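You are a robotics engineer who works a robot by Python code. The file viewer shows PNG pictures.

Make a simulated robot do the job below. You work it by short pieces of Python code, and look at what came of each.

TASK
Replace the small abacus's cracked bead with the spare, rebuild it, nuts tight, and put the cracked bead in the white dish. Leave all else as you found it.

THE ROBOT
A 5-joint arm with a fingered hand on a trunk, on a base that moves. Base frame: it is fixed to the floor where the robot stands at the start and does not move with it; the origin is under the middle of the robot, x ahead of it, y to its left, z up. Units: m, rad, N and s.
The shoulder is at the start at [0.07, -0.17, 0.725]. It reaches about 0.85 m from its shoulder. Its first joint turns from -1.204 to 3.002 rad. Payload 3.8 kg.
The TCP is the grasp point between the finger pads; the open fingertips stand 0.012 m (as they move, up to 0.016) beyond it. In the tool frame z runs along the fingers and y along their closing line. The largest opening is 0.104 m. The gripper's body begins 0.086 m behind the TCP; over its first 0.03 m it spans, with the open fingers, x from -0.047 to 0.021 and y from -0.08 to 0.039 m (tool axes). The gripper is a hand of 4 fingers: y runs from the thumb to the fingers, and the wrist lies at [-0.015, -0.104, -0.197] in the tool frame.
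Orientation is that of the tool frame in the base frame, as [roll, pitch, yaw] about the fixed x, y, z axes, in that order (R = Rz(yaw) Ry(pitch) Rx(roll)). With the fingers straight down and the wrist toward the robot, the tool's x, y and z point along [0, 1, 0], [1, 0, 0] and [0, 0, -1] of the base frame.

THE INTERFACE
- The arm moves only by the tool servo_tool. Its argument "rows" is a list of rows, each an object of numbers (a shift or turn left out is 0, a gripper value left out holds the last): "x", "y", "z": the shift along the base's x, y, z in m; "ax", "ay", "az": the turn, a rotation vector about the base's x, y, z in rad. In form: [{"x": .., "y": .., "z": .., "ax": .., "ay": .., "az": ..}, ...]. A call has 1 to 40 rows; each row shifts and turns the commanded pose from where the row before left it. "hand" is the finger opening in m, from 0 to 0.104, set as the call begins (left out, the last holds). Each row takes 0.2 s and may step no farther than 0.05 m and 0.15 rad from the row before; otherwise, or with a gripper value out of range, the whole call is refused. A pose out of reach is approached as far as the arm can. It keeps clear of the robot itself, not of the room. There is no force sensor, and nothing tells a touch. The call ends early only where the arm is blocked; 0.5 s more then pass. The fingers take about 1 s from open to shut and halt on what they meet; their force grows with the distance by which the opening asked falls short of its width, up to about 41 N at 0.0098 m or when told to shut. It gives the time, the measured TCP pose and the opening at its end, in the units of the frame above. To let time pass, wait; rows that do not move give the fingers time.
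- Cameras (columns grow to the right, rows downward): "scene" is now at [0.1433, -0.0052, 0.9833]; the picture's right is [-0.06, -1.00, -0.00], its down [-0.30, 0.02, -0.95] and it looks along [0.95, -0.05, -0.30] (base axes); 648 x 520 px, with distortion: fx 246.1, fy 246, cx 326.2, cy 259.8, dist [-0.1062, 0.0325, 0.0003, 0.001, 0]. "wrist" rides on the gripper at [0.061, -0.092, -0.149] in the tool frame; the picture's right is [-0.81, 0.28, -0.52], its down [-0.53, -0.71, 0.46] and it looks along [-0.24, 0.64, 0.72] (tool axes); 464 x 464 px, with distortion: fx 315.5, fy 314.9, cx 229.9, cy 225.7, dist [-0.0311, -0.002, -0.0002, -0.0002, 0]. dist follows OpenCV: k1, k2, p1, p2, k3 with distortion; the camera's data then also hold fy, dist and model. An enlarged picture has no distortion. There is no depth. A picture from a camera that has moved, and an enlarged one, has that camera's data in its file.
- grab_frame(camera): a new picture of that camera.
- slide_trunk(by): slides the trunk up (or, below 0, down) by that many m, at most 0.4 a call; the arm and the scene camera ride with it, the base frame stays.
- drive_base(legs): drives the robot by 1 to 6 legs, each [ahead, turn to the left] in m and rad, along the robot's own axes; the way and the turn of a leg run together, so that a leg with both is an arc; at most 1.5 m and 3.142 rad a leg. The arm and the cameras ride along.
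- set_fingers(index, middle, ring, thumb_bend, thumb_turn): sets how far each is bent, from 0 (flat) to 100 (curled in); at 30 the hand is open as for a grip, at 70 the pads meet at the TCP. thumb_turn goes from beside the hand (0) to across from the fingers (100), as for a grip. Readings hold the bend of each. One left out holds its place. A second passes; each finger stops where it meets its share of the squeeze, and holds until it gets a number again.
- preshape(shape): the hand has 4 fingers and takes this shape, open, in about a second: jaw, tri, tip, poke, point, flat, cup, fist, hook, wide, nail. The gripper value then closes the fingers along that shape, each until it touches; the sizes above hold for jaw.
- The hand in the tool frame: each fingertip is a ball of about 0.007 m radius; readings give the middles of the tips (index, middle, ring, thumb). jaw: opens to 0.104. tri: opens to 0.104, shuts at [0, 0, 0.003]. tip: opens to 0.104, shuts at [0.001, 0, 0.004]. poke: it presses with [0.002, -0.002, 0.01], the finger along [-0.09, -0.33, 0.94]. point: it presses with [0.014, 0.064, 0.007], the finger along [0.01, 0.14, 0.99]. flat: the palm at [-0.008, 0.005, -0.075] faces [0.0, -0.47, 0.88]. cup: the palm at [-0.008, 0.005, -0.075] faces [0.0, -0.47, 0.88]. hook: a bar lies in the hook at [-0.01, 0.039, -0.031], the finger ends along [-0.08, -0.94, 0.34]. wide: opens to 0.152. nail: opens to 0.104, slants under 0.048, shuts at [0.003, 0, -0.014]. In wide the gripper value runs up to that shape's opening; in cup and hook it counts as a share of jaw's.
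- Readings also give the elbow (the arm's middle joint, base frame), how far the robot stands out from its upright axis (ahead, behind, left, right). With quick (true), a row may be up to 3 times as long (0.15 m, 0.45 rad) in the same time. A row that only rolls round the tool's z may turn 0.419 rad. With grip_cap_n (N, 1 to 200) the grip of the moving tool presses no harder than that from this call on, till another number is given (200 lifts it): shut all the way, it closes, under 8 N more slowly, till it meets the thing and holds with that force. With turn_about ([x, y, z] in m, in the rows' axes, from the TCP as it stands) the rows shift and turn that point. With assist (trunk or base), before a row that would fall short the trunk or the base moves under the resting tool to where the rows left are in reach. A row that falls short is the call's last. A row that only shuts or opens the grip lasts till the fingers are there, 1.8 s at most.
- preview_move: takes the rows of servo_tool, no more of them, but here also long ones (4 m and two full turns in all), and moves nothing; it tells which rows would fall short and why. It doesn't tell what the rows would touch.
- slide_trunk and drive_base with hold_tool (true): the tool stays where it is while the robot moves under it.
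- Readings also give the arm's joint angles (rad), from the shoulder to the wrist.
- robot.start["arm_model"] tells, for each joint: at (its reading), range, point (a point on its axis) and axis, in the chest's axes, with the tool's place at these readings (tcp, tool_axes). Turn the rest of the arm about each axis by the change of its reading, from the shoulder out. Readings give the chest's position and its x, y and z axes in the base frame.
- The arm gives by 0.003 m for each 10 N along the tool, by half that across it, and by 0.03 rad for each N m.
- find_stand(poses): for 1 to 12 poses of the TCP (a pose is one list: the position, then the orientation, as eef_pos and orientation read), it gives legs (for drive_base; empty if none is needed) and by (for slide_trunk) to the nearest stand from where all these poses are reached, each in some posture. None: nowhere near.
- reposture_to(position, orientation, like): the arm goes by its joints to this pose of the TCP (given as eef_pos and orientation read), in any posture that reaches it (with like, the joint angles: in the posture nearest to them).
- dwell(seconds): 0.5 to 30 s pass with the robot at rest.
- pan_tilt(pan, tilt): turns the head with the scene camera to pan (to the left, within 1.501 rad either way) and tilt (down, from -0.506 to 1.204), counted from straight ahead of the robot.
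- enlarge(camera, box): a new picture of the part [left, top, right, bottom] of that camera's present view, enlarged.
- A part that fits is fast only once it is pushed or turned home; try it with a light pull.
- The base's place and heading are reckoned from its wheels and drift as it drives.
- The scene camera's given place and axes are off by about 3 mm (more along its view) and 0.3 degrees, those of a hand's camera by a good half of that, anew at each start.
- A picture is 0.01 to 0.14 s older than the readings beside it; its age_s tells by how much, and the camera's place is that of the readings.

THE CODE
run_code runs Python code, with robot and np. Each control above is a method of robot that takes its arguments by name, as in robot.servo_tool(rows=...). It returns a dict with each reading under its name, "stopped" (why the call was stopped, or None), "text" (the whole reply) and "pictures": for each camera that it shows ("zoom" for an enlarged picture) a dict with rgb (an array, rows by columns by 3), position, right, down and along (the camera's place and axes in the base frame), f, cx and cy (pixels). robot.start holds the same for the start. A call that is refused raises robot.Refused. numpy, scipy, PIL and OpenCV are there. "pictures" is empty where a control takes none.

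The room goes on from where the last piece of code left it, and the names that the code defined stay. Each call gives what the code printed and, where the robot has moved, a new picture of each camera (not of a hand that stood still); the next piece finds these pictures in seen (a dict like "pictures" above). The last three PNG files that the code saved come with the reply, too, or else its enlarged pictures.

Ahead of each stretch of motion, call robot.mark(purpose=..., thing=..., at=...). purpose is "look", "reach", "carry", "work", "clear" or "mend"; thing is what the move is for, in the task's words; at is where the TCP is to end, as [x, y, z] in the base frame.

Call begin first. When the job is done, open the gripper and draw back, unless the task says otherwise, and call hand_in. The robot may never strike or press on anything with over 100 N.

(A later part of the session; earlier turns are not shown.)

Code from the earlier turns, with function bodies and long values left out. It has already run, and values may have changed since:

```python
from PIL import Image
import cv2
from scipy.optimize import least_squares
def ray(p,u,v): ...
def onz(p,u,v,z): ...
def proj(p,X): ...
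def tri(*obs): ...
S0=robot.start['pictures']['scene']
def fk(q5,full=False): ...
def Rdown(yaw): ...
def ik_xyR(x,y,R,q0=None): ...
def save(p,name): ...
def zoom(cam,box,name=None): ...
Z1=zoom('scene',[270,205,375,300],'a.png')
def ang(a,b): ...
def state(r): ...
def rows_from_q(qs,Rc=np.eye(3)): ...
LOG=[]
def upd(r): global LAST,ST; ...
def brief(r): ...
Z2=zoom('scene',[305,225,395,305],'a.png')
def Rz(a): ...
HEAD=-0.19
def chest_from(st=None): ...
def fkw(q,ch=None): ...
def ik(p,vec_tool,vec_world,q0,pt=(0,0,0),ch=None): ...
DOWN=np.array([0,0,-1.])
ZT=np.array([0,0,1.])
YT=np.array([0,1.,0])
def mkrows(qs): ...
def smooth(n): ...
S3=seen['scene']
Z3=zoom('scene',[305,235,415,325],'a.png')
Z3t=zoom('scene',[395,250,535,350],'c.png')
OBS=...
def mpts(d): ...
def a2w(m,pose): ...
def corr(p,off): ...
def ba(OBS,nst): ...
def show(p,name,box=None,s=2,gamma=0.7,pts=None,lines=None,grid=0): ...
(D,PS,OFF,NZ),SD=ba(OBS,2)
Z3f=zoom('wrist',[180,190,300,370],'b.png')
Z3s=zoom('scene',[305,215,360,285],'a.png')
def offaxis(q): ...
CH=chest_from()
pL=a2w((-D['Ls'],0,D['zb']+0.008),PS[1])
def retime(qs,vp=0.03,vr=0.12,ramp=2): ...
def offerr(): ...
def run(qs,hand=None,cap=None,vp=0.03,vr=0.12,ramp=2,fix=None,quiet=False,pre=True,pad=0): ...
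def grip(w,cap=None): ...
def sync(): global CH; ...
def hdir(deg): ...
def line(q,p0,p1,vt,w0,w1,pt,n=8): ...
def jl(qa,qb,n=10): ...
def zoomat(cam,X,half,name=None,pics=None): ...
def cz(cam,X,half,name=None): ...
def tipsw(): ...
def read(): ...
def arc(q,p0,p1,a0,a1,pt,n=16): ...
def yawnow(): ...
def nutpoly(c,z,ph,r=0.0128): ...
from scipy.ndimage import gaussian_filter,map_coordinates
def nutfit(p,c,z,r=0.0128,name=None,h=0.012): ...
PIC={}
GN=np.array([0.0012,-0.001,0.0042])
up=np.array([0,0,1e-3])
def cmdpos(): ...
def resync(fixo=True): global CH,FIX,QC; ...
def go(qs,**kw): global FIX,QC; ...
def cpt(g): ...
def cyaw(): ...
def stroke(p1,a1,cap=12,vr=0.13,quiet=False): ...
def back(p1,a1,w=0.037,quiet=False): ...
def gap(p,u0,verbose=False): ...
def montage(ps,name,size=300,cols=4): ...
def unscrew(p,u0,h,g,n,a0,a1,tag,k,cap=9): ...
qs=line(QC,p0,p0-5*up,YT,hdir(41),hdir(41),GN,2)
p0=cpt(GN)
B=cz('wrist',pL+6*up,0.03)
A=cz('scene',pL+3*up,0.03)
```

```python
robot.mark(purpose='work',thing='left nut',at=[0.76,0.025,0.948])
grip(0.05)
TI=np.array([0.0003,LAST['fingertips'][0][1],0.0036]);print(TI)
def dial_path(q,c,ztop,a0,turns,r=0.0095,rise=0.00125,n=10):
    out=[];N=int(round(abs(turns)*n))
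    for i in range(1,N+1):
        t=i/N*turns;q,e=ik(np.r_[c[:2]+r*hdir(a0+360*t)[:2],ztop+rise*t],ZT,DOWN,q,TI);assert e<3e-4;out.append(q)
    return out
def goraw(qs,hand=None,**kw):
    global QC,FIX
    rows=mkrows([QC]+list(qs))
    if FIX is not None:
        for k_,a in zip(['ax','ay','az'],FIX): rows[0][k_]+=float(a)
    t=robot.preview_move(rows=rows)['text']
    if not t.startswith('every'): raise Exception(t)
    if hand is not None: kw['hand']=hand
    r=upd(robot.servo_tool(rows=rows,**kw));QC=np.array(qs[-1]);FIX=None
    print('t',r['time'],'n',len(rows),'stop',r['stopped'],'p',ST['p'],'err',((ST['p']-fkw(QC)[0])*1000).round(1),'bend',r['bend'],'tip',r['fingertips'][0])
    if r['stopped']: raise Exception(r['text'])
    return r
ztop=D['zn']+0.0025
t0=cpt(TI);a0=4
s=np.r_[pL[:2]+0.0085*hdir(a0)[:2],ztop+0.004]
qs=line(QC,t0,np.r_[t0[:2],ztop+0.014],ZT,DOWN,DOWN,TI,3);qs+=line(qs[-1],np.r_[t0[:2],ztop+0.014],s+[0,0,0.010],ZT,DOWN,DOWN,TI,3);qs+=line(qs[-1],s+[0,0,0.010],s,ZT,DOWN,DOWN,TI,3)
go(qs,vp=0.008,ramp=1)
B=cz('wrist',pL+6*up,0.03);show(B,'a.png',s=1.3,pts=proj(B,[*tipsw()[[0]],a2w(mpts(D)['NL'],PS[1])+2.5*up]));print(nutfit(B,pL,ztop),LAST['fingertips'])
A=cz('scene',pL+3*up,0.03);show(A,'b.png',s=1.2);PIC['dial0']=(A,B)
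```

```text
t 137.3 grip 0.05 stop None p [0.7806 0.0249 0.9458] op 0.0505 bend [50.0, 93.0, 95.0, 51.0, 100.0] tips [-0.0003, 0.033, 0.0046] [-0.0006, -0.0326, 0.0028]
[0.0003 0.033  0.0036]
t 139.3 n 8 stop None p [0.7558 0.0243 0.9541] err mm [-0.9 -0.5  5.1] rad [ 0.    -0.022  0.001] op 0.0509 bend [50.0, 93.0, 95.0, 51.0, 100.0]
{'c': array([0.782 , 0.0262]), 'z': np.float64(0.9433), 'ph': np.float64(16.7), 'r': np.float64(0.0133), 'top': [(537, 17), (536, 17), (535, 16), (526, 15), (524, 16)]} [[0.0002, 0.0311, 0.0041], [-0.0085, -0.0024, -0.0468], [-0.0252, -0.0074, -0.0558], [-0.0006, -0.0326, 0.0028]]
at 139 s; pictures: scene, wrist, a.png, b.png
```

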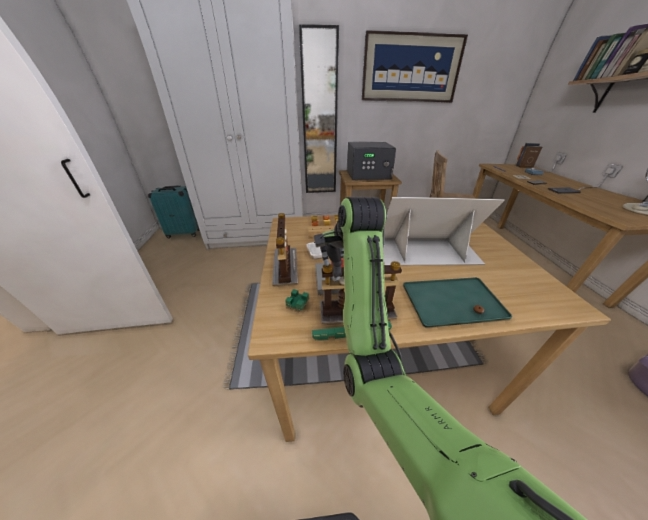

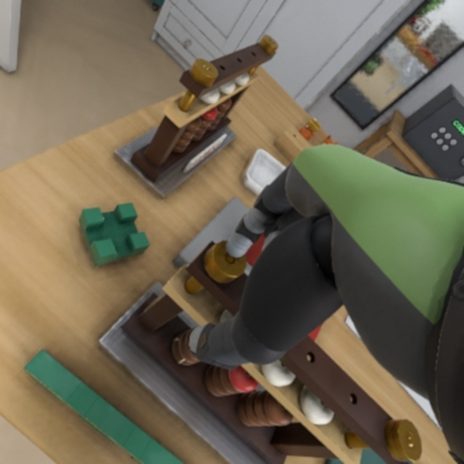

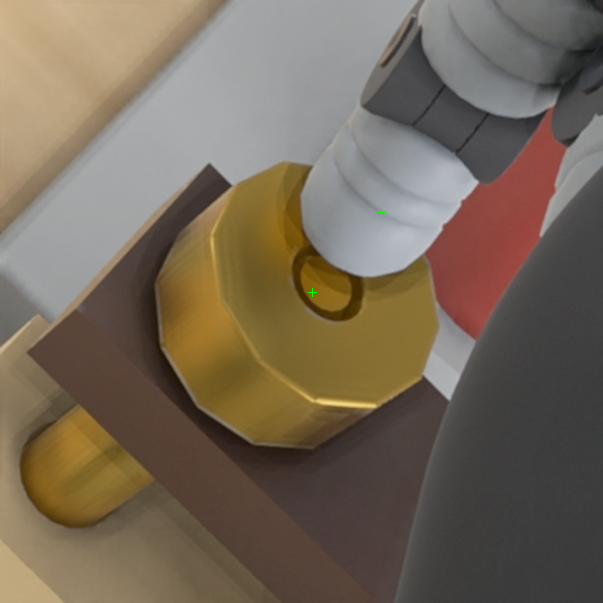

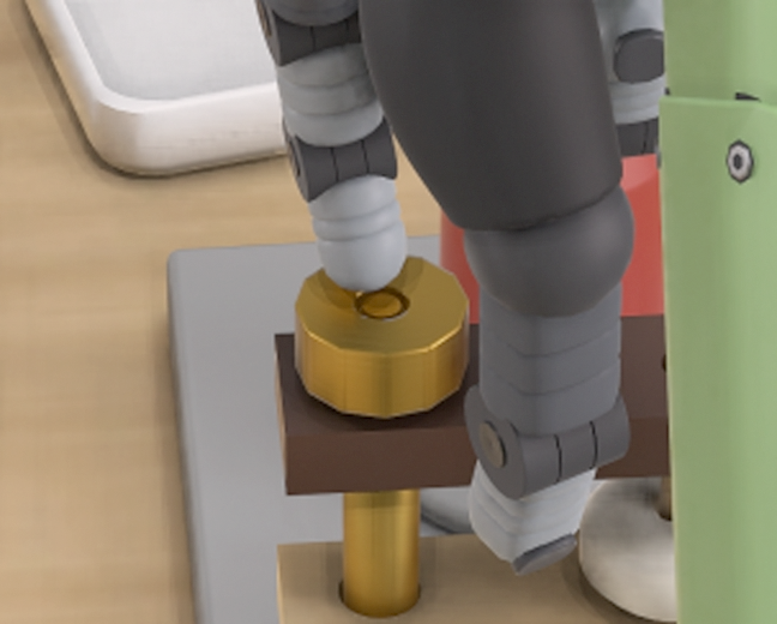

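```python
robot.mark(purpose='work',thing='left nut',at=list(map(float,fkw(QC)[0]+3*up)))
goraw(dial_path(QC,pL,ztop+0.005,4,2,r=0.0095,rise=0.001,n=12))
B=cz('wrist',pL+6*up,0.03);show(B,'a.png',s=1.3,pts=proj(B,[*tipsw()[[0]],a2w(mpts(D)['NL'],PS[1])+2.5*up]));print(nutfit(B,pL,ztop+0.002),LAST['fingertips'])
A=cz('scene',pL+3*up,0.03);show(A,'b.png',s=1.2);PIC['dial1']=(A,B)
print([gap(PIC[k_][0],-D['Ls']) for k_ in ('dial0','dial1')])
```

```text
t 144.6 n 24 stop None p [0.7583 0.0251 0.9511] err [ 0.6  0.2 -0.9] bend [50.0, 93.0, 95.0, 51.0, 100.0] tip [-0.0011, 0.0316, 0.0036]
{'c': array([0.7771, 0.023 ]), 'z': np.float64(0.9456), 'ph': np.float64(9.4), 'r': np.float64(0.01413), 'top': [(228, 9), (207, 7), (195, 29), (181, 29), (103, 17)]} [[-0.0011, 0.0316, 0.0036], [-0.0085, -0.0024, -0.0468], [-0.0252, -0.0074, -0.0558], [-0.0006, -0.0326, 0.0028]]
[3.16, -1.34]
at 145 s; pictures: scene, wrist, a.png, b.png
```

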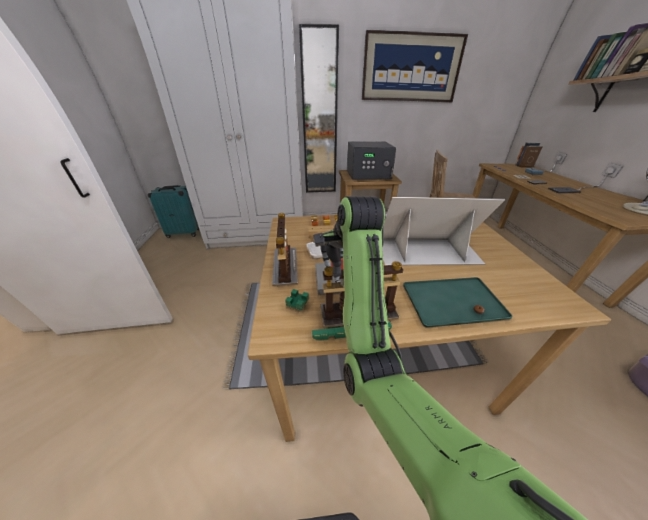

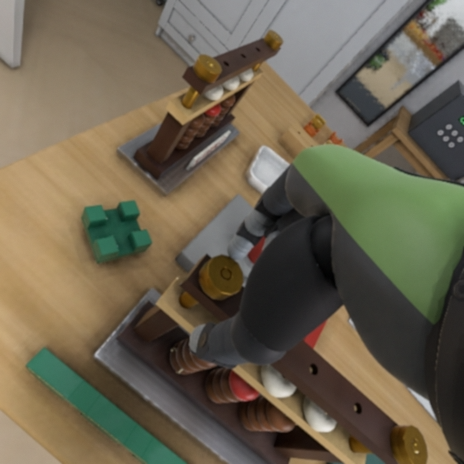

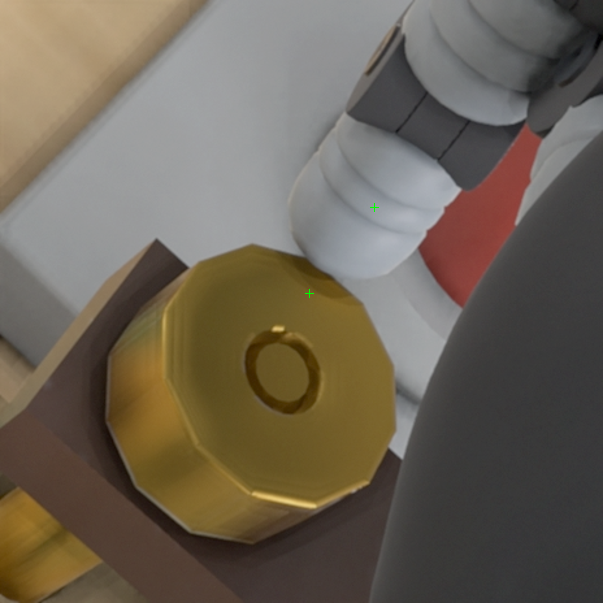

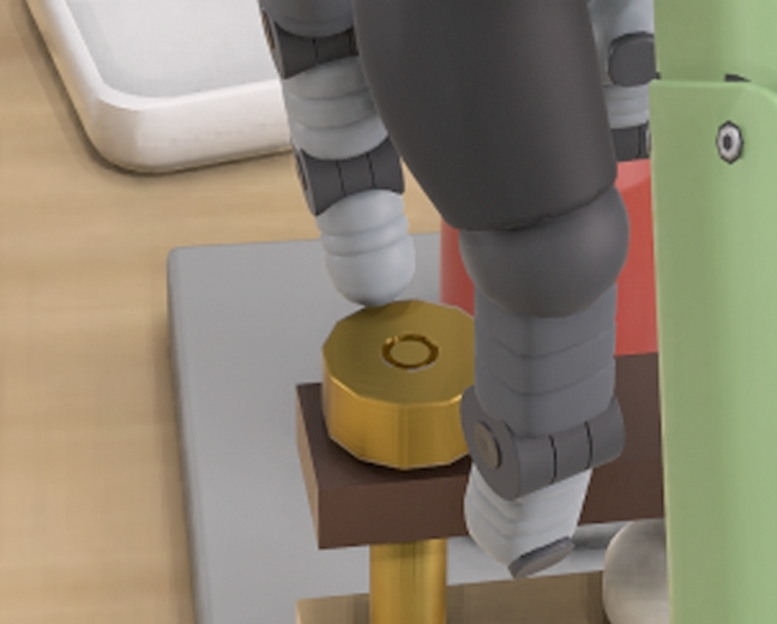

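```python
cr=[]
for k_ in ('s6end','s7end','s8end','s10end','s11end','s12end','pull1'):
    p=PIC[k_];im=(255*(p['rgb']/255.)**0.7).astype(np.uint8)
    g_=gaussian_filter(p['rgb'][...,1].astype(float),1);sub=g_[200:270,245:310];
    cr.append(cv2.resize(im[180:290,230:320],None,fx=4,fy=4,interpolation=cv2.INTER_CUBIC))
cr.append(np.zeros_like(cr[0]))
Image.fromarray(np.vstack([np.hstack(cr[:4]),np.hstack(cr[4:])])).save('a.png')
S4=seen['scene'];W4=seen['wrist']
Z4=zoom('scene',[305,235,415,325],'b.png')
Z4w=zoom('wrist',[140,220,464,464],'c.png')
```

```text
at 145 s; pictures: a.png, b.png, c.png
```

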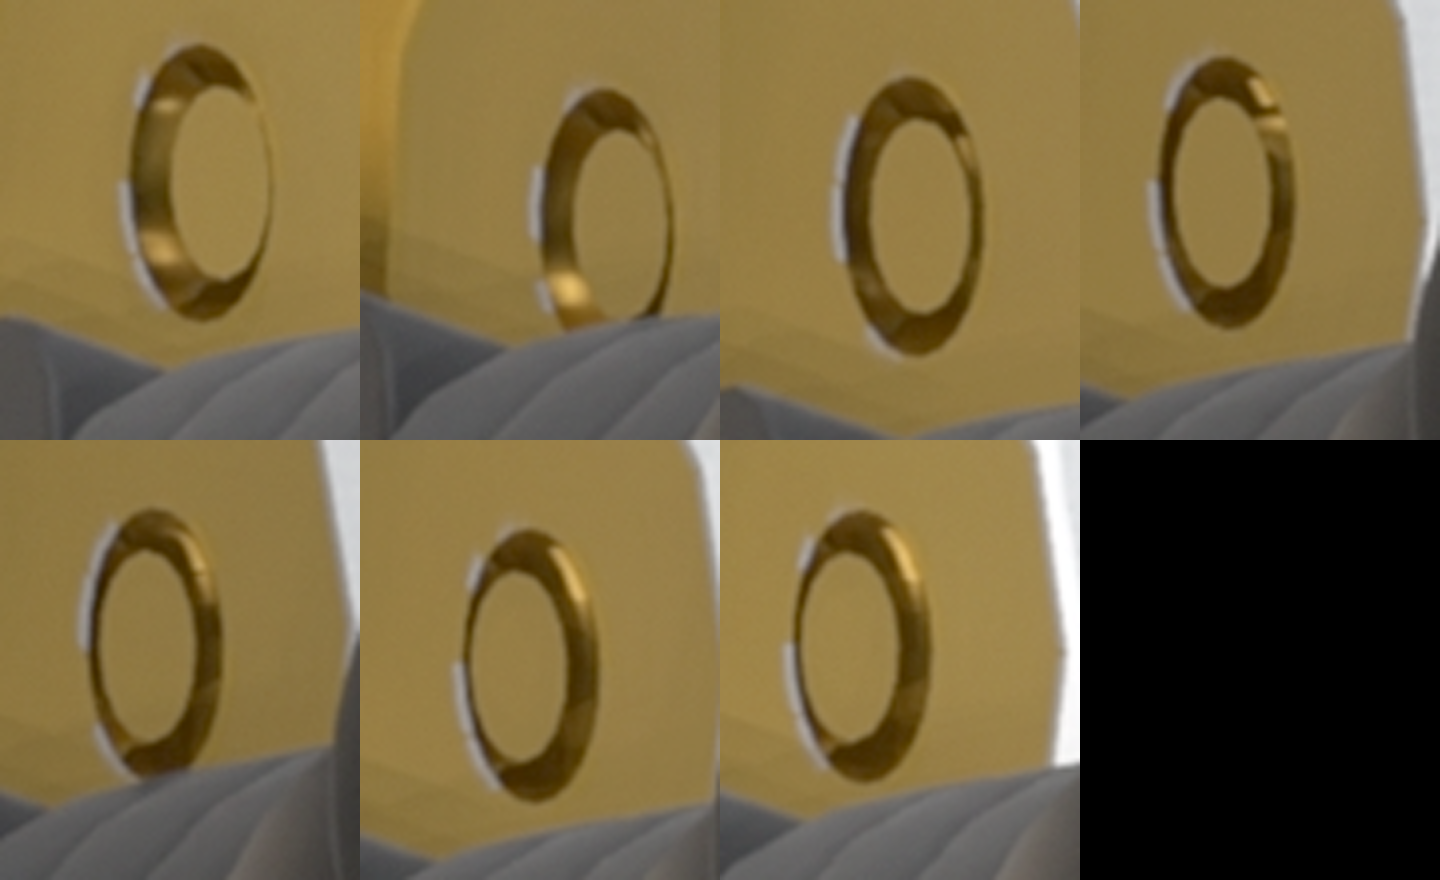

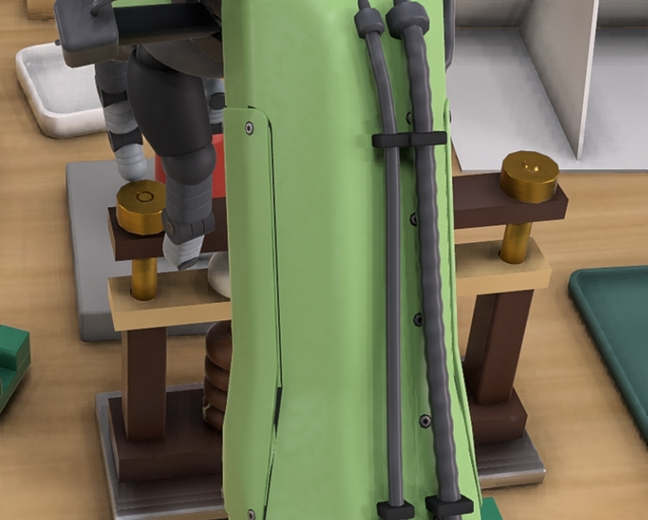

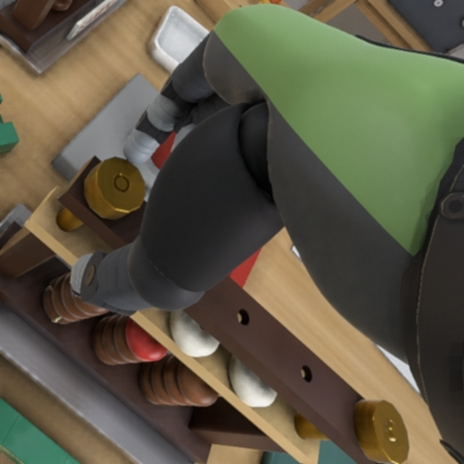

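```python
def fitpose(obs,ps0):
    M=mpts(D)
    def f(x):
        res=[]
        for p,ob,w in obs:
            for k_,uv in ob.items():
                X=a2w(M[k_],x);res+=list((proj(p,X)-uv)/p['f']*np.linalg.norm(X-p['position'])*w*1000)
        return res
    r=least_squares(f,ps0,x_scale=1e-3);return r.x,np.round(r.fun,1)
cS=lambda p:corr(p,OFF['s']);cW=lambda p:corr(p,OFF['w'])
ks=['NR','BFL','BFLb','BBL','BFR','BFRb','MFL','MFR']
p3,e3=fitpose([(cS(Z3),{k_:OBS[6][3][k_] for k_ in ks},1)],PS[1]);print(p3,e3)
p4,e4=fitpose([(cS(Z4),dict(NR=(531,163),BFL=(114,239),BFLb=(115,261),BBL=(108,208),BFR=(568,200),BFRb=(565,219),MFL=(113,309),MFR=(551,270)),1)],PS[1]);print(p4,e4)
p4w,e4=fitpose([(cW(Z4w),dict(H2=(243,317),H3=(307,374),NR=(392,435),BFLb=(57,198),BBL=(96,156),MFLb=(24,222)),1)],PS[1]);print(p4w,e4)
print(PS[1],PS[1]+p4-p3)
print(Z3['position'],Z4['position'],Z3['along'],Z4['along'])
PS_old=PS[1].copy()
for ps in (PS_old,PS_old+p4-p3,p4w): print(a2w(mpts(D)['NL'],ps),a2w(mpts(D)['NR'],ps))
```

```text
[ 0.7631 -0.0652 -0.1938] [ 0.   1.5 -0.   0.2 -0.4 -0.5 -0.2 -0.5 -0.1 -0.4 -0.8 -0.3  0.9  0.6  0.5 -0.4]
[ 0.7577 -0.0659 -0.1491] [-0.2  1.6  0.1  0.3 -0.2 -0.8 -0.3 -0.7 -0.  -0.4 -0.7 -0.2  0.9  0.8  0.5 -0.4]
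[ 0.7574 -0.0665 -0.1569] [-0.1  0.3 -0.7  0.6 -0.2 -0.5  0.3 -0.2 -0.3 -0.7  0.8  0.8]
[ 0.763  -0.065  -0.1952] [ 0.7576 -0.0656 -0.1505]
[0.2818 0.1784 1.3332] [0.2821 0.1786 1.3331] [ 0.7806 -0.2307 -0.5808] [ 0.7805 -0.2307 -0.581 ]
[0.7811 0.0267 0.9389] [ 0.7449 -0.1568  0.9389]
[0.7716 0.0268 0.9389] [ 0.7436 -0.1581  0.9389]
[0.772  0.0259 0.9389] [ 0.7427 -0.1589  0.9389]
at 145 s; pictures: none, as the robot has not moved
```

```python
PS[1]=np.array([0.7575,-0.0660,-0.153])
pL=a2w((-D['Ls'],0,D['zb']+0.008),PS[1]);print(pL)
def unscrew(p,u0,h,g,n,a0,a1,tag,k,cap=11,first=True):
    ms=[];free=False
    for i in range(n):
        k+=1;hh=max(h-1.5,-0.3)
        if i>0 or first: back(p+hh*up,a0,quiet=True)
        o=stroke(p+(hh+3.0)*up,a1,cap=cap,quiet=True);h+=0.235
        B=cz('wrist',p+h*up,0.03);PIC[f'{tag}{k}end']=B;ms.append(B)
        g2=gap(B,u0);print(k,o,'h',round(h,2),'gap',g2,'phase',nutfit(B,p,D['zn']+h*1e-3)['ph'],'t',LAST['time'],'tipx',[(L['tips'][0][0],L['tips'][3][0]) for L in LOG[-2:]],'dz',round((ST['p']-fkw(QC)[0])[2]*1e3,1))
        if not (abs(g2-g)<1.1) or min(o)<0.014: free=True;break
        g=g2
    montage(ms,'a.png',size=350,cols=3);return h,g,k,free
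robot.mark(purpose='reach',thing='left nut',at=[0.771,0.023,0.940])
p0=cpt(GN);p1=np.r_[pL[:2],p0[2]]
qs=arc(QC,p0,p1,cyaw(),-5,GN,4);qs+=arc(qs[-1],p1,pL+1*up,-5,-33,GN,8)
go(qs,vp=0.01,hand=0.042)
robot.mark(purpose='work',thing='left nut',at=[0.772,0.028,0.944])
h,g,k,free=unscrew(pL,-D['Ls'],2.5,2.8,6,-33,41,'s',12,first=False);print(free)
```

```text
[0.7718 0.0264 0.9347]
t 147.5 n 9 stop None p [0.7694 0.0222 0.9389] err mm [-1.5 -1.1  0. ] rad [-0.002 -0.004  0.002] op 0.0416 bend [54.0, 93.0, 95.0, 54.0, 100.0]
13 (0.0209, 0.0209) h 2.73 gap 3.36 phase 2.1 t 152.6 tipx [(0.0, -0.0005), (-0.0006, 0.0021)] dz -2.0
14 (0.0227, 0.02) h 2.97 gap 3.81 phase 18.3 t 161.8 tipx [(-0.0006, 0.0005), (0.0005, 0.0005)] dz -1.5
15 (0.0243, 0.0198) h 3.2 gap 3.66 phase 15.2 t 170.9 tipx [(0.0001, 0.0), (0.0002, 0.0026)] dz -1.0
16 (0.0229, 0.021) h 3.44 gap 4.16 phase 6.3 t 180.2 tipx [(-0.0001, -0.0003), (-0.0001, 0.0008)] dz -1.6
17 (0.0183, 0.0182) h 3.67 gap 4.41 phase 3.6 t 189.5 tipx [(0.0004, 0.0006), (0.0004, 0.0)] dz 0.3
18 (0.0212, 0.0213) h 3.91 gap 4.61 phase 19.1 t 198.8 tipx [(0.0005, 0.0003), (0.0004, 0.0017)] dz -0.5
False
at 199 s; pictures: scene, wrist, a.png
```

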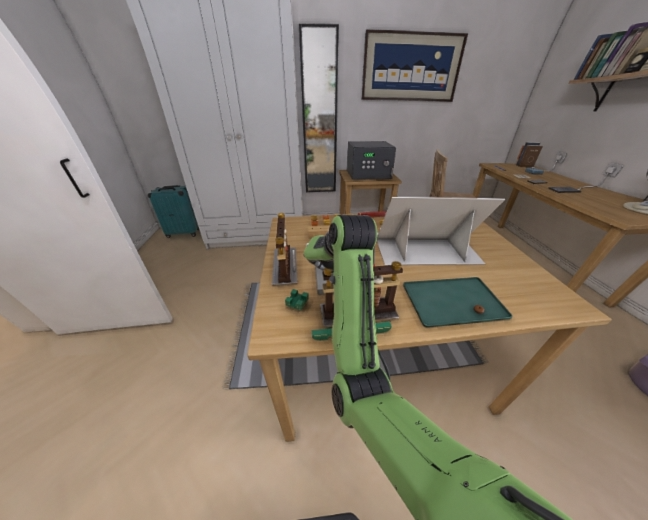

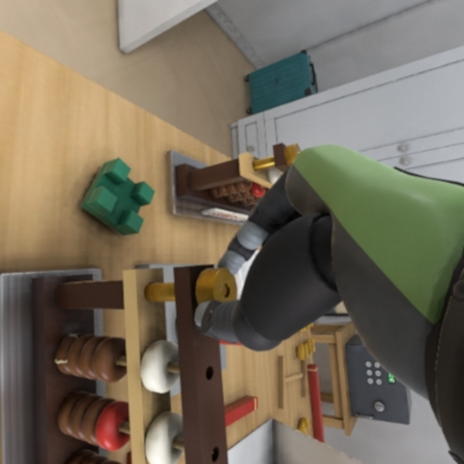

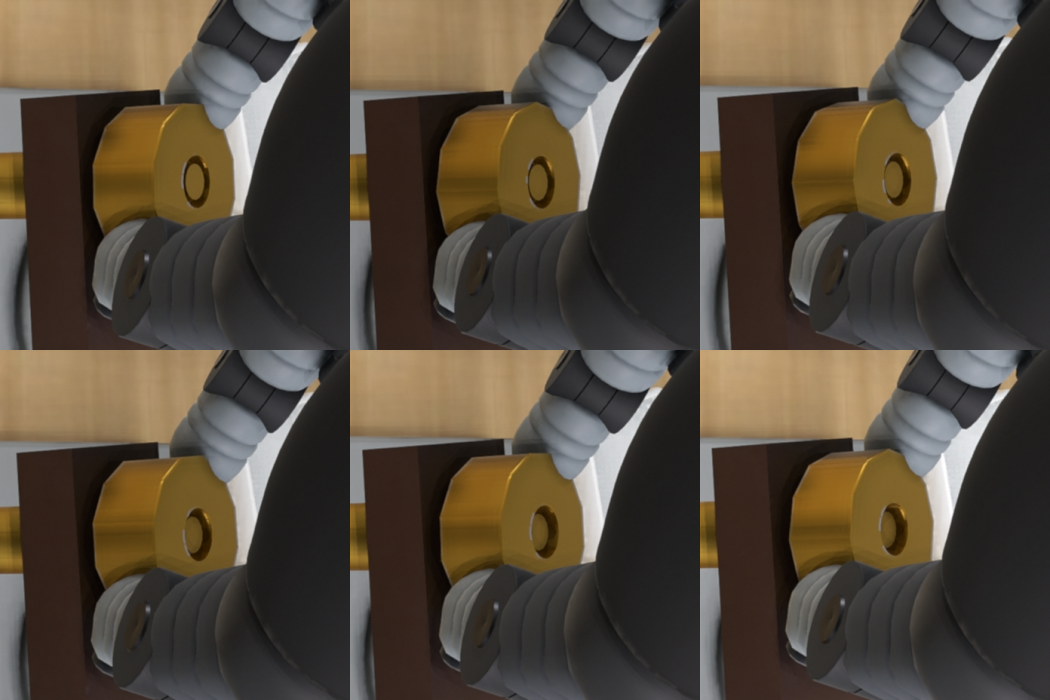

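```python
robot.mark(purpose='work',thing='left nut',at=[0.772,0.028,0.946])
h,g,k,free=unscrew(pL,-D['Ls'],4.2,4.6,6,-36,43,'s',18);print(free)
```

```text
19 (0.0236, 0.0207) h 4.44 gap 4.76 phase 22.7 t 208.2 tipx [(0.0001, -0.0002), (0.0007, 0.0007)] dz -0.0
20 (0.0233, 0.0229) h 4.67 gap 4.71 phase 12.1 t 217.9 tipx [(0.0001, -0.0001), (0.0008, 0.0)] dz -1.4
21 (0.025, 0.0241) h 4.91 gap 5.11 phase 4.8 t 227.8 tipx [(0.001, 0.0007), (-0.0005, 0.0015)] dz -1.4
22 (0.0188, 0.0183) h 5.14 gap 5.21 phase 26.3 t 237.5 tipx [(0.0008, -0.0002), (-0.0004, 0.0015)] dz -1.7
23 (0.0197, 0.0192) h 5.38 gap 5.81 phase 22.7 t 247.1 tipx [(-0.0002, -0.0004), (0.0013, 0.0004)] dz -1.3
24 (0.0221, 0.0201) h 5.61 gap 6.36 phase 12.4 t 256.8 tipx [(0.0003, 0.0012), (0.0006, 0.0003)] dz 1.0
False
at 257 s; pictures: scene, wrist, a.png
```

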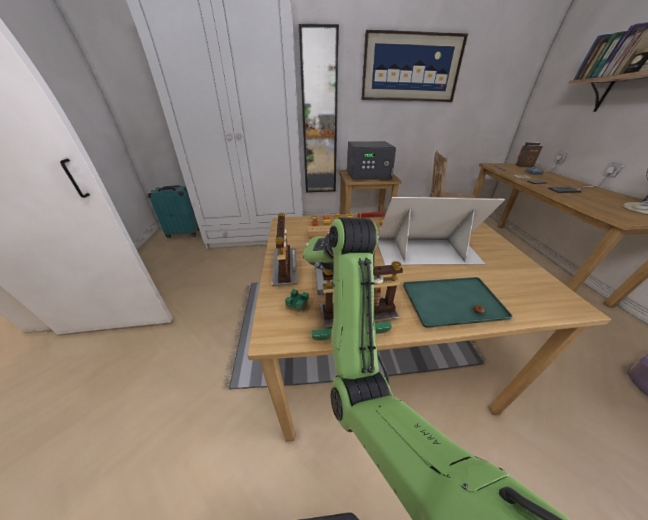

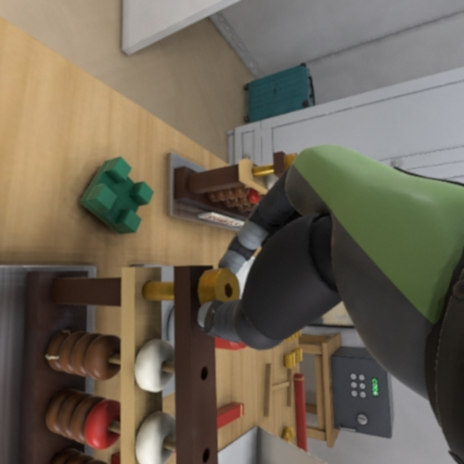

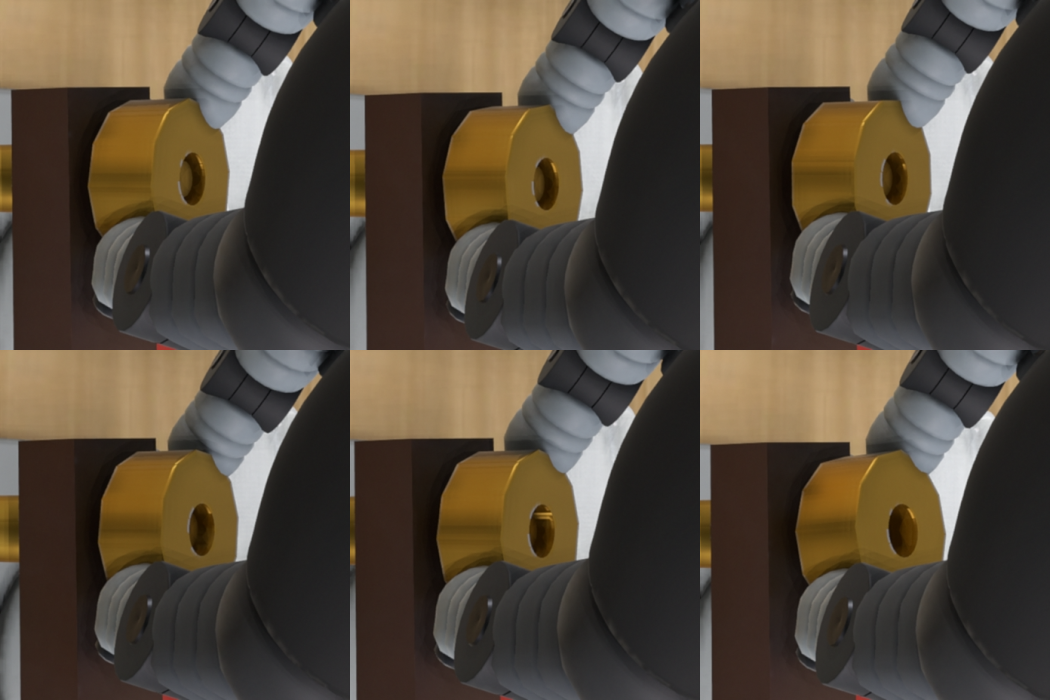

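```python
p0=cpt(GN)
robot.mark(purpose='work',thing='left nut',at=list(map(float,fkw(QC)[0]+3*up)))
go(line(QC,p0,p0+3*up,YT,hdir(43),hdir(43),GN,4),vp=0.0015,ramp=0)
B=cz('wrist',pL+7*up,0.03);PIC['pull2']=B;print(gap(B,-D['Ls']));show(B,'b.png',s=1.3);show(PIC['s24end'],'a.png',s=1.3)
```

```text
t 257.5 n 2 stop None p [0.7692 0.0287 0.9474] err mm [-2.4  0.7 -1.4] rad [-0.007 -0.005  0.017] op 0.0201 bend [63.0, 100.0, 100.0, 62.0, 100.0]
7.26
at 258 s; pictures: scene, wrist, b.png, a.png
```

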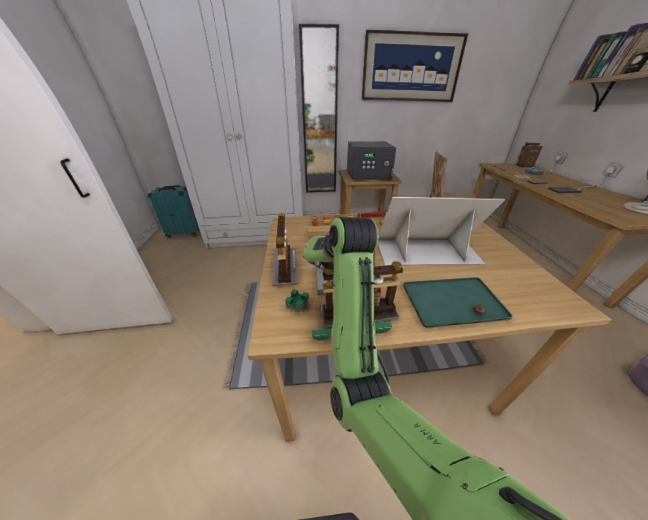

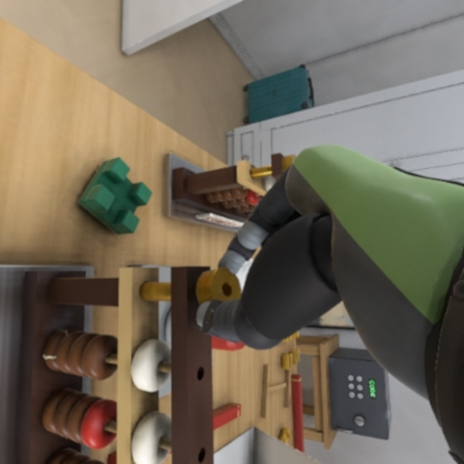

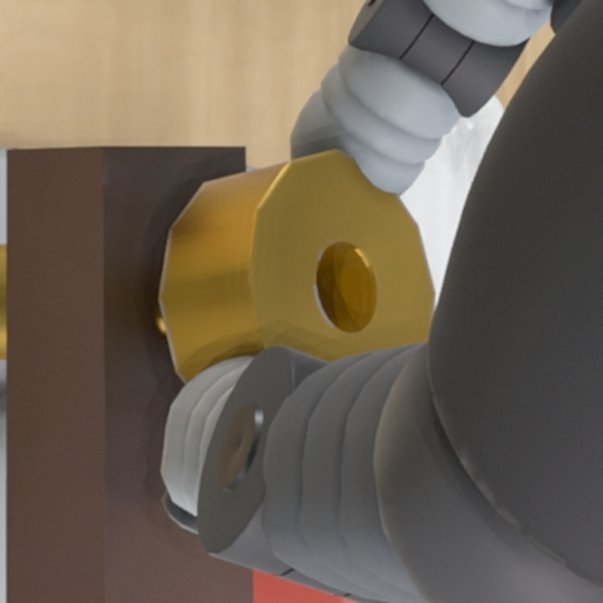

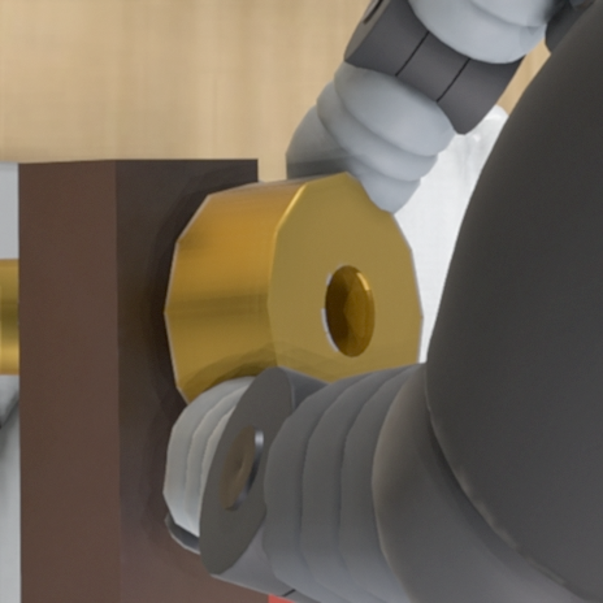

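```python
p0=cpt(GN)
robot.mark(purpose='carry',thing='left nut',at=list(map(float,fkw(QC)[0]+25*up)))
qs=line(QC,p0,p0+12*up,YT,hdir(43),hdir(43),GN,4);qs+=arc(qs[-1],p0+12*up,p0+28*up,43,30,GN,6)
go(qs,vp=0.004,ramp=1)
B=cz('wrist',cpt(GN),0.04);show(B,'b.png',s=1.3);PIC['nutL_held']=B
SH=CH+Rz(HEAD)@np.array([0.07,-0.1695,0]);print('shoulder',SH)
def polar(P): d=np.array(P)[:2]-SH[:2];return round(float(np.linalg.norm(d)),3),round(float(np.degrees(np.arctan2(d[1],d[0]))),1)
TR={n:onz(cS(Z3t),u,v,0.766) for n,(u,v) in dict(FL=(126,364),FR=(537,330),BL=(34,174),BR=(368,153)).items()}
for n,P in TR.items(): print(n,P,polar(P))
SP=onz(cS(Z3t),377,289,0.7725);print('spare',SP,polar(SP))
print('easel',onz(cS(Z3t),402,98,0.758),onz(cS(Z3t),45,99,0.758))
print('edge',onz(cS(Z3t),60,437,0.756),onz(cS(Z3t),640,387,0.756))
```

```text
t 259.8 n 9 stop None p [0.7709 0.0283 0.9765] err mm [-1.6  1.1 -0.5] rad [-0.001 -0.006  0.008] op 0.0204 bend [62.0, 100.0, 100.0, 62.0, 100.0]
shoulder [0.186  0.0356 1.1032]
FL [ 0.6451 -0.2259  0.766 ] (0.528, -29.7)
FR [ 0.5878 -0.5243  0.766 ] (0.689, -54.3)
BL [ 0.8406 -0.2716  0.766 ] (0.723, -25.1)
BR [ 0.7825 -0.5647  0.766 ] (0.846, -45.2)
spare [ 0.6477 -0.4391  0.7725] (0.662, -45.8)
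easel [ 0.8467 -0.6703  0.758 ] [ 0.9417 -0.3457  0.758 ]
edge [ 0.6125 -0.1561  0.756 ] [ 0.5344 -0.5583  0.756 ]
at 260 s; pictures: scene, wrist, b.png
```

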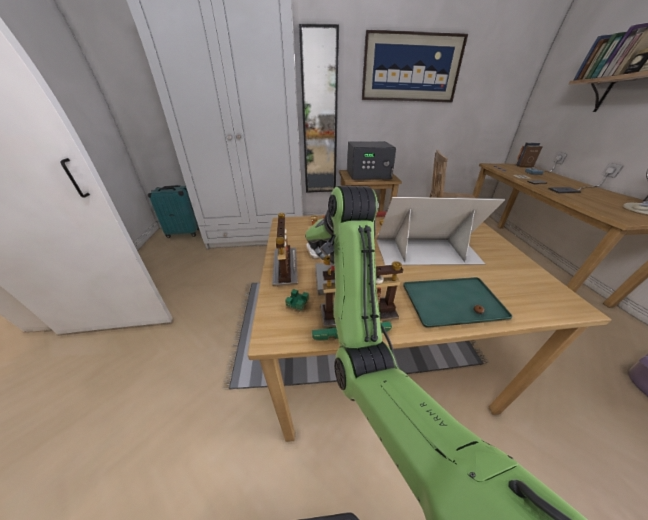

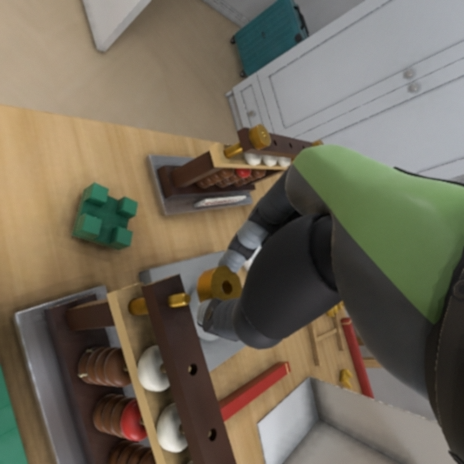

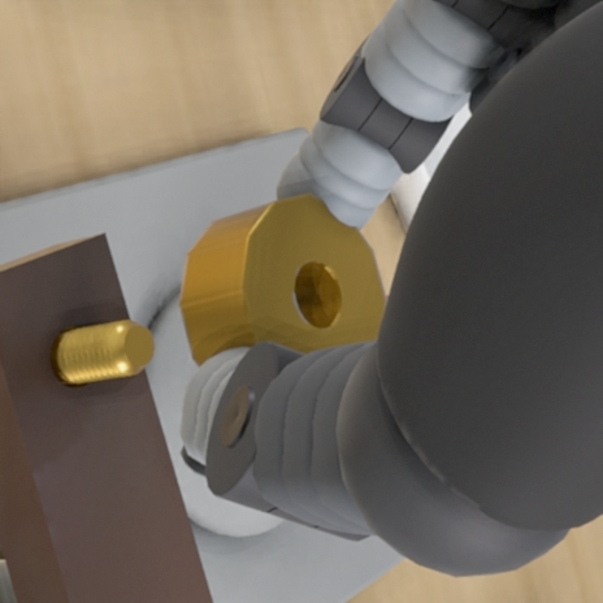

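```python
def toolcam(p,st):
    q=dict(p);q['position']=st['R'].T@(p['position']-st['p'])
    for k_ in ('right','down','along'): q[k_]=st['R'].T@p[k_]
    return q
def onx(p,u,v,x):
    o,d=ray(p,u,v);return o+d*(x-o[0])/d[0]
st3=[L for L in LOG if L['t']==18.7][0]
Tw=toolcam(Z3f,st3);Ts=toolcam(cS(Z3s),st3);print(Tw['position'],Ts['position'])
for n,w,s in [('idx DIP disc',(343,147),(343,277)),('idx PIP disc',(418,42),(320,187)),('thumb IP disc',(210,572),(452,415)),('thumb MCP ball',(415,570),(485,275)),('idx ball',(331,230),(383,331))]:
    print(n,tri((Tw,w[0]/1.5,w[1]/1.5),(Ts,s[0]/1.5,s[1]/1.5)),onx(Tw,w[0]/1.5,w[1]/1.5,0.009))
Zh=zoom('wrist',[190,120,464,394],'a.png')
Zs=zoom('scene',[290,205,370,285],'b.png')
bz={}
for n,(u,v) in dict(t1=(294,296),).items(): pass
Zq=cS(Z2)
rod1=a2w((-D['Lr'],0,0.8),PS_old)
zz=np.arange(0.785,0.93,0.005)
show(Zq,'c.png',box=(200,100,460,460),s=2.5,pts=proj(Zq,[np.r_[rod1[:2],z] for z in zz]),lines=[proj(Zq,[np.r_[rod1[:2]+0.0153*hdir(a)[:2],0.788+0.00675+0.0135*i] for a in range(0,361,10)]) for i in range(4)])
```

```text
[ 0.0628 -0.0915 -0.1475] [ 0.1819 -0.4983 -0.3381]
idx DIP disc (array([ 0.0095,  0.0364, -0.0067]), [0.0003, 0.0003]) [ 0.009  0.037 -0.006]
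idx PIP disc (array([ 0.0118,  0.0448, -0.0272]), [0.0006, 0.0006]) [ 0.009   0.0505 -0.0222]
thumb IP disc (array([ 0.0099, -0.039 , -0.0142]), [0.0, 0.0]) [ 0.009  -0.038  -0.0118]
thumb MCP ball (array([ 0.0048, -0.0439, -0.0508]), [0.0, 0.0]) [ 0.009  -0.0474 -0.0579]
idx ball (array([0.0012, 0.0316, 0.0073]), [0.0003, 0.0003]) [ 0.009   0.0155 -0.0129]
at 260 s; pictures: a.png, b.png, c.png
```

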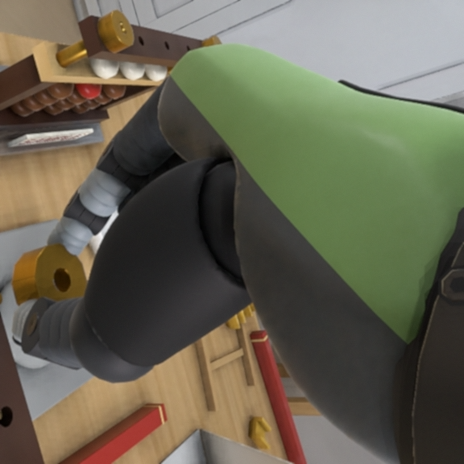

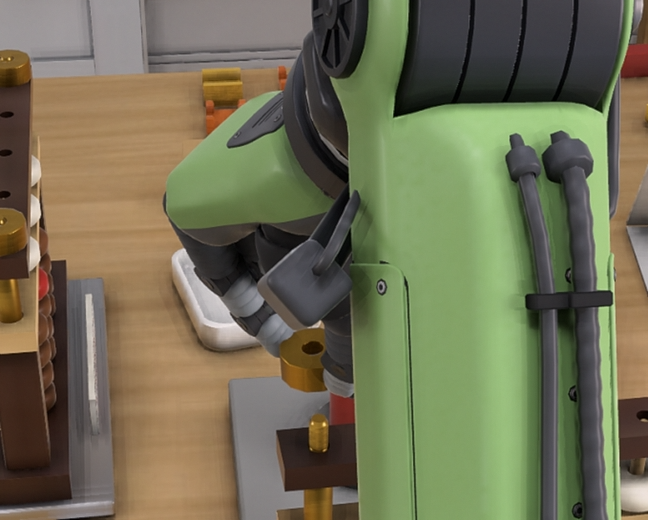

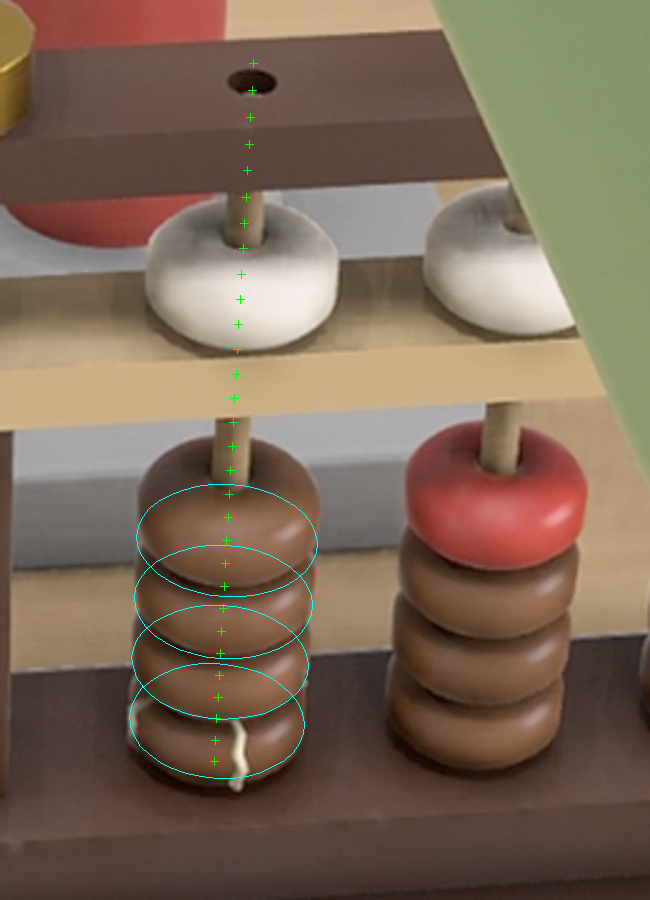

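```python
D['hb']=0.0155;D['rb']=0.0155
eu=(TR['FR']-TR['FL']+TR['BR']-TR['BL']);eu/=np.linalg.norm(eu);ev=np.array([-eu[1],eu[0],0]);ZF=0.759
def tray(u,v,z=ZF): P=TR['FL']+u*eu+v*ev;P[2]=z;return P
def totray(P): d=np.array(P)-TR['FL'];return np.array([d@eu,d@ev])
print(totray(TR['FR']),totray(TR['BR']),totray(TR['BL']),totray(SP),np.degrees(np.arctan2(ev[1],ev[0])))
for zt in (1.103,1.0,0.92):
    ch=CH.copy();ch[2]=zt;print('trunk',zt)
    for v in (0.035,0.08,0.12,0.16):
        s=''
        for u in (0.03,0.08,0.12,0.16,0.21,0.26):
            q,e=ik(tray(u,v,ZF+0.008),ZT,DOWN,[1,0.4,0.8,-1.2,0.2],GN,ch);R=fkw(q,ch)[1]
            s+=(f'{np.degrees(np.arctan2(R[1,1],R[0,1]))+11:6.1f} q4={q[2]:.2f}' if e<2e-4 else '     ---      ')+' |'
        print(v,s)
```

```text
[0.3038 0.0009] [0.3062 0.1997] [0.0075 0.2005] [0.2088 0.0433] -11.032358694059091
trunk 1.103
0.035  -40.1 q4=1.55 | -48.4 q4=1.44 | -54.2 q4=1.34 | -59.0 q4=1.21 | -63.2 q4=1.01 | -64.2 q4=0.75 |
0.08  -35.4 q4=1.33 | -42.3 q4=1.22 | -47.0 q4=1.10 | -50.7 q4=0.95 | -53.0 q4=0.70 |     ---       |
0.12  -31.4 q4=1.09 | -37.2 q4=0.96 | -40.8 q4=0.81 | -42.8 q4=0.59 |     ---       |     ---       |
0.16  -27.2 q4=0.76 | -31.3 q4=0.54 |     ---       |     ---       |     ---       |     ---       |
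trunk 1.0
0.035  -41.7 q4=1.64 | -49.8 q4=1.53 | -55.3 q4=1.43 | -59.8 q4=1.31 | -63.4 q4=1.13 | -64.2 q4=0.90 |
0.08  -36.3 q4=1.43 | -43.1 q4=1.32 | -47.5 q4=1.21 | -50.9 q4=1.07 | -53.1 q4=0.86 | -50.8 q4=0.50 |
0.12  -31.8 q4=1.20 | -37.4 q4=1.08 | -40.9 q4=0.95 | -43.1 q4=0.78 | -41.3 q4=0.37 |     ---       |
0.16  -27.3 q4=0.91 | -31.5 q4=0.74 | -33.1 q4=0.52 |     ---       |     ---       |     ---       |
trunk 0.92
0.035  -40.2 q4=1.63 | -47.6 q4=1.53 | -52.6 q4=1.43 | -56.4 q4=1.31 | -59.3 q4=1.14 | -59.4 q4=0.91 |
0.08  -34.8 q4=1.42 | -40.9 q4=1.31 | -44.9 q4=1.21 | -47.7 q4=1.07 | -49.1 q4=0.86 | -45.3 q4=0.49 |
0.12  -30.2 q4=1.19 | -35.2 q4=1.07 | -38.1 q4=0.94 | -39.6 q4=0.77 | -35.4 q4=0.31 |     ---       |
0.16  -25.5 q4=0.90 | -29.0 q4=0.73 | -29.7 q4=0.50 |     ---       |     ---       |     ---       |
at 260 s; pictures: none, as the robot has not moved
```

```python
def seg(a,b,ra,rb,n=None):
    a=np.array(a,float);b=np.array(b,float);n=n or max(2,int(np.linalg.norm(b-a)/(0.5*min(ra,rb)))+1)
    return [np.r_[a+(b-a)*s,ra+(rb-ra)*s] for s in np.linspace(0,1,n)]
def chain(P,R):
    o=[]
    for i in range(len(P)-1): o+=seg(P[i],P[i+1],R[i],R[i+1])
    return o
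def handmodel(h,shape='tip'):
    M={};d=h-0.021
    def fing(x0,x1,dz=0,hh=h):
        dd=hh-0.021;return chain([(x0,hh,0.005+dz),(x0+(x1-x0)*.15,hh+0.0065-dd*.1,-0.007+dz),(x0+(x1-x0)*.5,0.040+dd*.5,-0.026+dz),(x1,0.027,-0.068+dz)],[.007,.008,.009,.011])
    M['index']=fing(0.001 if shape=='tip' else 0.006,0.008)
    M['thumb']=chain([(0,-h,0.005),(0,-h-0.0085+d*.1,-0.014),(0,-0.039-d*.6,-0.051),(0,-0.04-d*.2,-0.095)],[.0075,.0095,.0125,.018])
    if shape=='tip':
        M['curl']=chain([(-0.011,.028,-.066),(-.010,.014,-.026),(-.009,-.005,-.034),(-.009,-.004,-.047)],[.011,.009,.008,.007])+chain([(-0.033,.025,-.072),(-.028,.011,-.032),(-.026,-.008,-.041),(-.025,-.007,-.055)],[.011,.009,.008,.007])
    else: M['curl']=fing(-0.011,-0.012,0.001)+fing(-0.028,-0.033,-0.003)
    M['palm']=[]
    for x in (-0.032,-0.018,-0.005,0.008): M['palm']+=seg((x,0.022,-0.08),(x*0.7-0.004,-0.04,-0.13),.015,.022)
    M['wrist']=seg((-0.015,-0.05,-0.135),(-0.015,-0.104,-0.197),.036,.05)
    M['cam']=[np.array([0.065,-0.102,-0.160,0.026])]+seg((0.055,-0.095,-0.16),(0.0,-0.075,-0.155),.01,.01)
    return {k:np.array(v) for k,v in M.items()}
def sbox(P,c,hs): q=np.abs(P-np.array(c))-np.array(hs);return np.linalg.norm(np.maximum(q,0),axis=1)+np.minimum(q.max(1),0)
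def scyl(P,c,r,z0,z1):
    q=np.stack([np.linalg.norm(P[:,:2]-np.array(c[:2]),axis=1)-r,np.abs(P[:,2]-(z0+z1)/2)-(z1-z0)/2],1);return np.linalg.norm(np.maximum(q,0),axis=1)+np.minimum(q.max(1),0)
def tolocal(P,pose):
    x,y,a=pose;d=P[:,:2]-[x,y];return np.stack([d[:,0]*np.sin(a)-d[:,1]*np.cos(a),d[:,0]*np.cos(a)+d[:,1]*np.sin(a),P[:,2]],1)
ZTAB=0.756
ENV=dict(bar=True,beam=True,white=[1,1,1],nuts=[0,1],n1=4)
FIXED=PS_old.copy()
def env(P,E=None):
    E=E or ENV;A=tolocal(P,PS[1]);F=tolocal(P,FIXED);o={}
    o['table']=sbox(F,(0.27,0.3,ZTAB-0.05),(0.58,0.43,0.05))
    o['plate']=sbox(A,(0,0,0.7625),(0.115,0.042,0.0065));o['base']=sbox(A,(0,0,0.7785),(0.109,0.021,0.0095))
    for s,n in ((-1,'L'),(1,'R')):
        o['post'+n]=np.minimum.reduce([sbox(A,(s*D['Ls'],0,0.8295),(0.0095,0.0095,0.0415)),scyl(A,(s*D['Ls'],0),0.006,0.87,0.915),scyl(A,(s*D['Ls'],0),0.004,0.9,0.9415)])
    for i in range(3):
        u=(i-1)*D['Lr'];o[f'rod{i+1}']=scyl(A,(u,0),0.003,0.788,0.923);n=E['n1'] if i==0 else 4
        if n: o[f'stack{i+1}']=scyl(A,(u,0),0.0155-0.005,0.793,0.788+n*0.0155-0.005)-0.005
        if E['white'][i]: o[f'white{i+1}']=scyl(A,(u,0),0.0105,0.888,0.8935)-0.005
    if E['bar']: o['bar']=sbox(A,(0,0,0.921),(0.1094,0.0126,0.006))
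    if E['beam']: o['beam']=sbox(A,(0,0,0.877),(0.1094,0.0126,0.006))
    for s,f in zip((-1,1),E['nuts']):
        if f: o[f'nut{s}']=scyl(A,(s*D['Ls'],0),0.013,0.927,0.939)
    for n,(c,hs) in BOX.items(): o[n]=sbox(F,c,hs)
    return o
F_=lambda P:tolocal(np.array([P]),FIXED)[0]
S3c=cS(S3)
print('boat',F_(onz(cS(Z1),60,420,0.78)) ,tolocal(np.array([onz(cS(Z1),62,418,0.783),onz(cS(Z1),480,433,0.783),onz(cS(Z1),58,432,0.783),onz(cS(Z1),88,474,0.757)]),PS[0]))
print('castle',F_(onz(S3c,297,299,0.775)),'tower',tolocal(np.array([[0.9224,-0.0625,0.88]]),PS[0]),'dish',tolocal(np.array([[1.1168,-0.0445,0.772]]),PS[0]),F_(onz(S3c,318,249,0.772)))
print('easel',F_(onz(S3c,484,264,0.758)),F_(onz(S3c,385,264,0.758)),[F_(onz(S3c,u,v,z)) for u,v in ((504,199),(392,198)) for z in (0.95,1.0)])
print('easel top',F_(tri((cS(S0),531,176),(S3c,504,199))[0]) ,tri((cS(S0),531,176),(S3c,504,199)))
print('sample',F_(onz(S3c,272,285,0.76)),F_(onz(S3c,297,285,0.76)),F_(onz(S3c,282,241,0.939)),F_(onz(S3c,282,215,0.939)))
print('tray',[F_(P) for P in TR.values()])
```

```text
boat [-0.1423 -0.0845  0.78  ] [[-0.1479 -0.0803  0.783 ]
 [ 0.079  -0.0691  0.783 ]
 [-0.1468 -0.0919  0.783 ]
 [-0.1324 -0.0952  0.757 ]]
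castle [-0.1874  0.0586  0.775 ] tower [[-0.0436  0.1629  0.88  ]] dish [[-0.101   0.3495  0.772 ]] [-0.1    0.354  0.772]
easel [0.5724 0.2011 0.758 ] [0.1592 0.241  0.758 ] [array([0.7494, 0.4213, 0.95  ]), array([0.6327, 0.2988, 1.    ]), array([0.227 , 0.4518, 0.95  ]), array([0.1783, 0.3252, 1.    ])]
easel top [0.5985 0.2525 1.0215] (array([ 0.8946, -0.7012,  1.0215]), [0.0084, 0.0084])
sample [-0.2774  0.1526  0.76  ] [-0.1886  0.1448  0.76  ] [-0.2232  0.1514  0.939 ] [-0.234   0.3451  0.939 ]
tray [array([ 0.1807, -0.0844,  0.766 ]), array([ 0.4845, -0.0827,  0.766 ]), array([0.1876, 0.1162, 0.766 ]), array([0.4864, 0.1161, 0.766 ])]
at 260 s; pictures: none, as the robot has not moved
```

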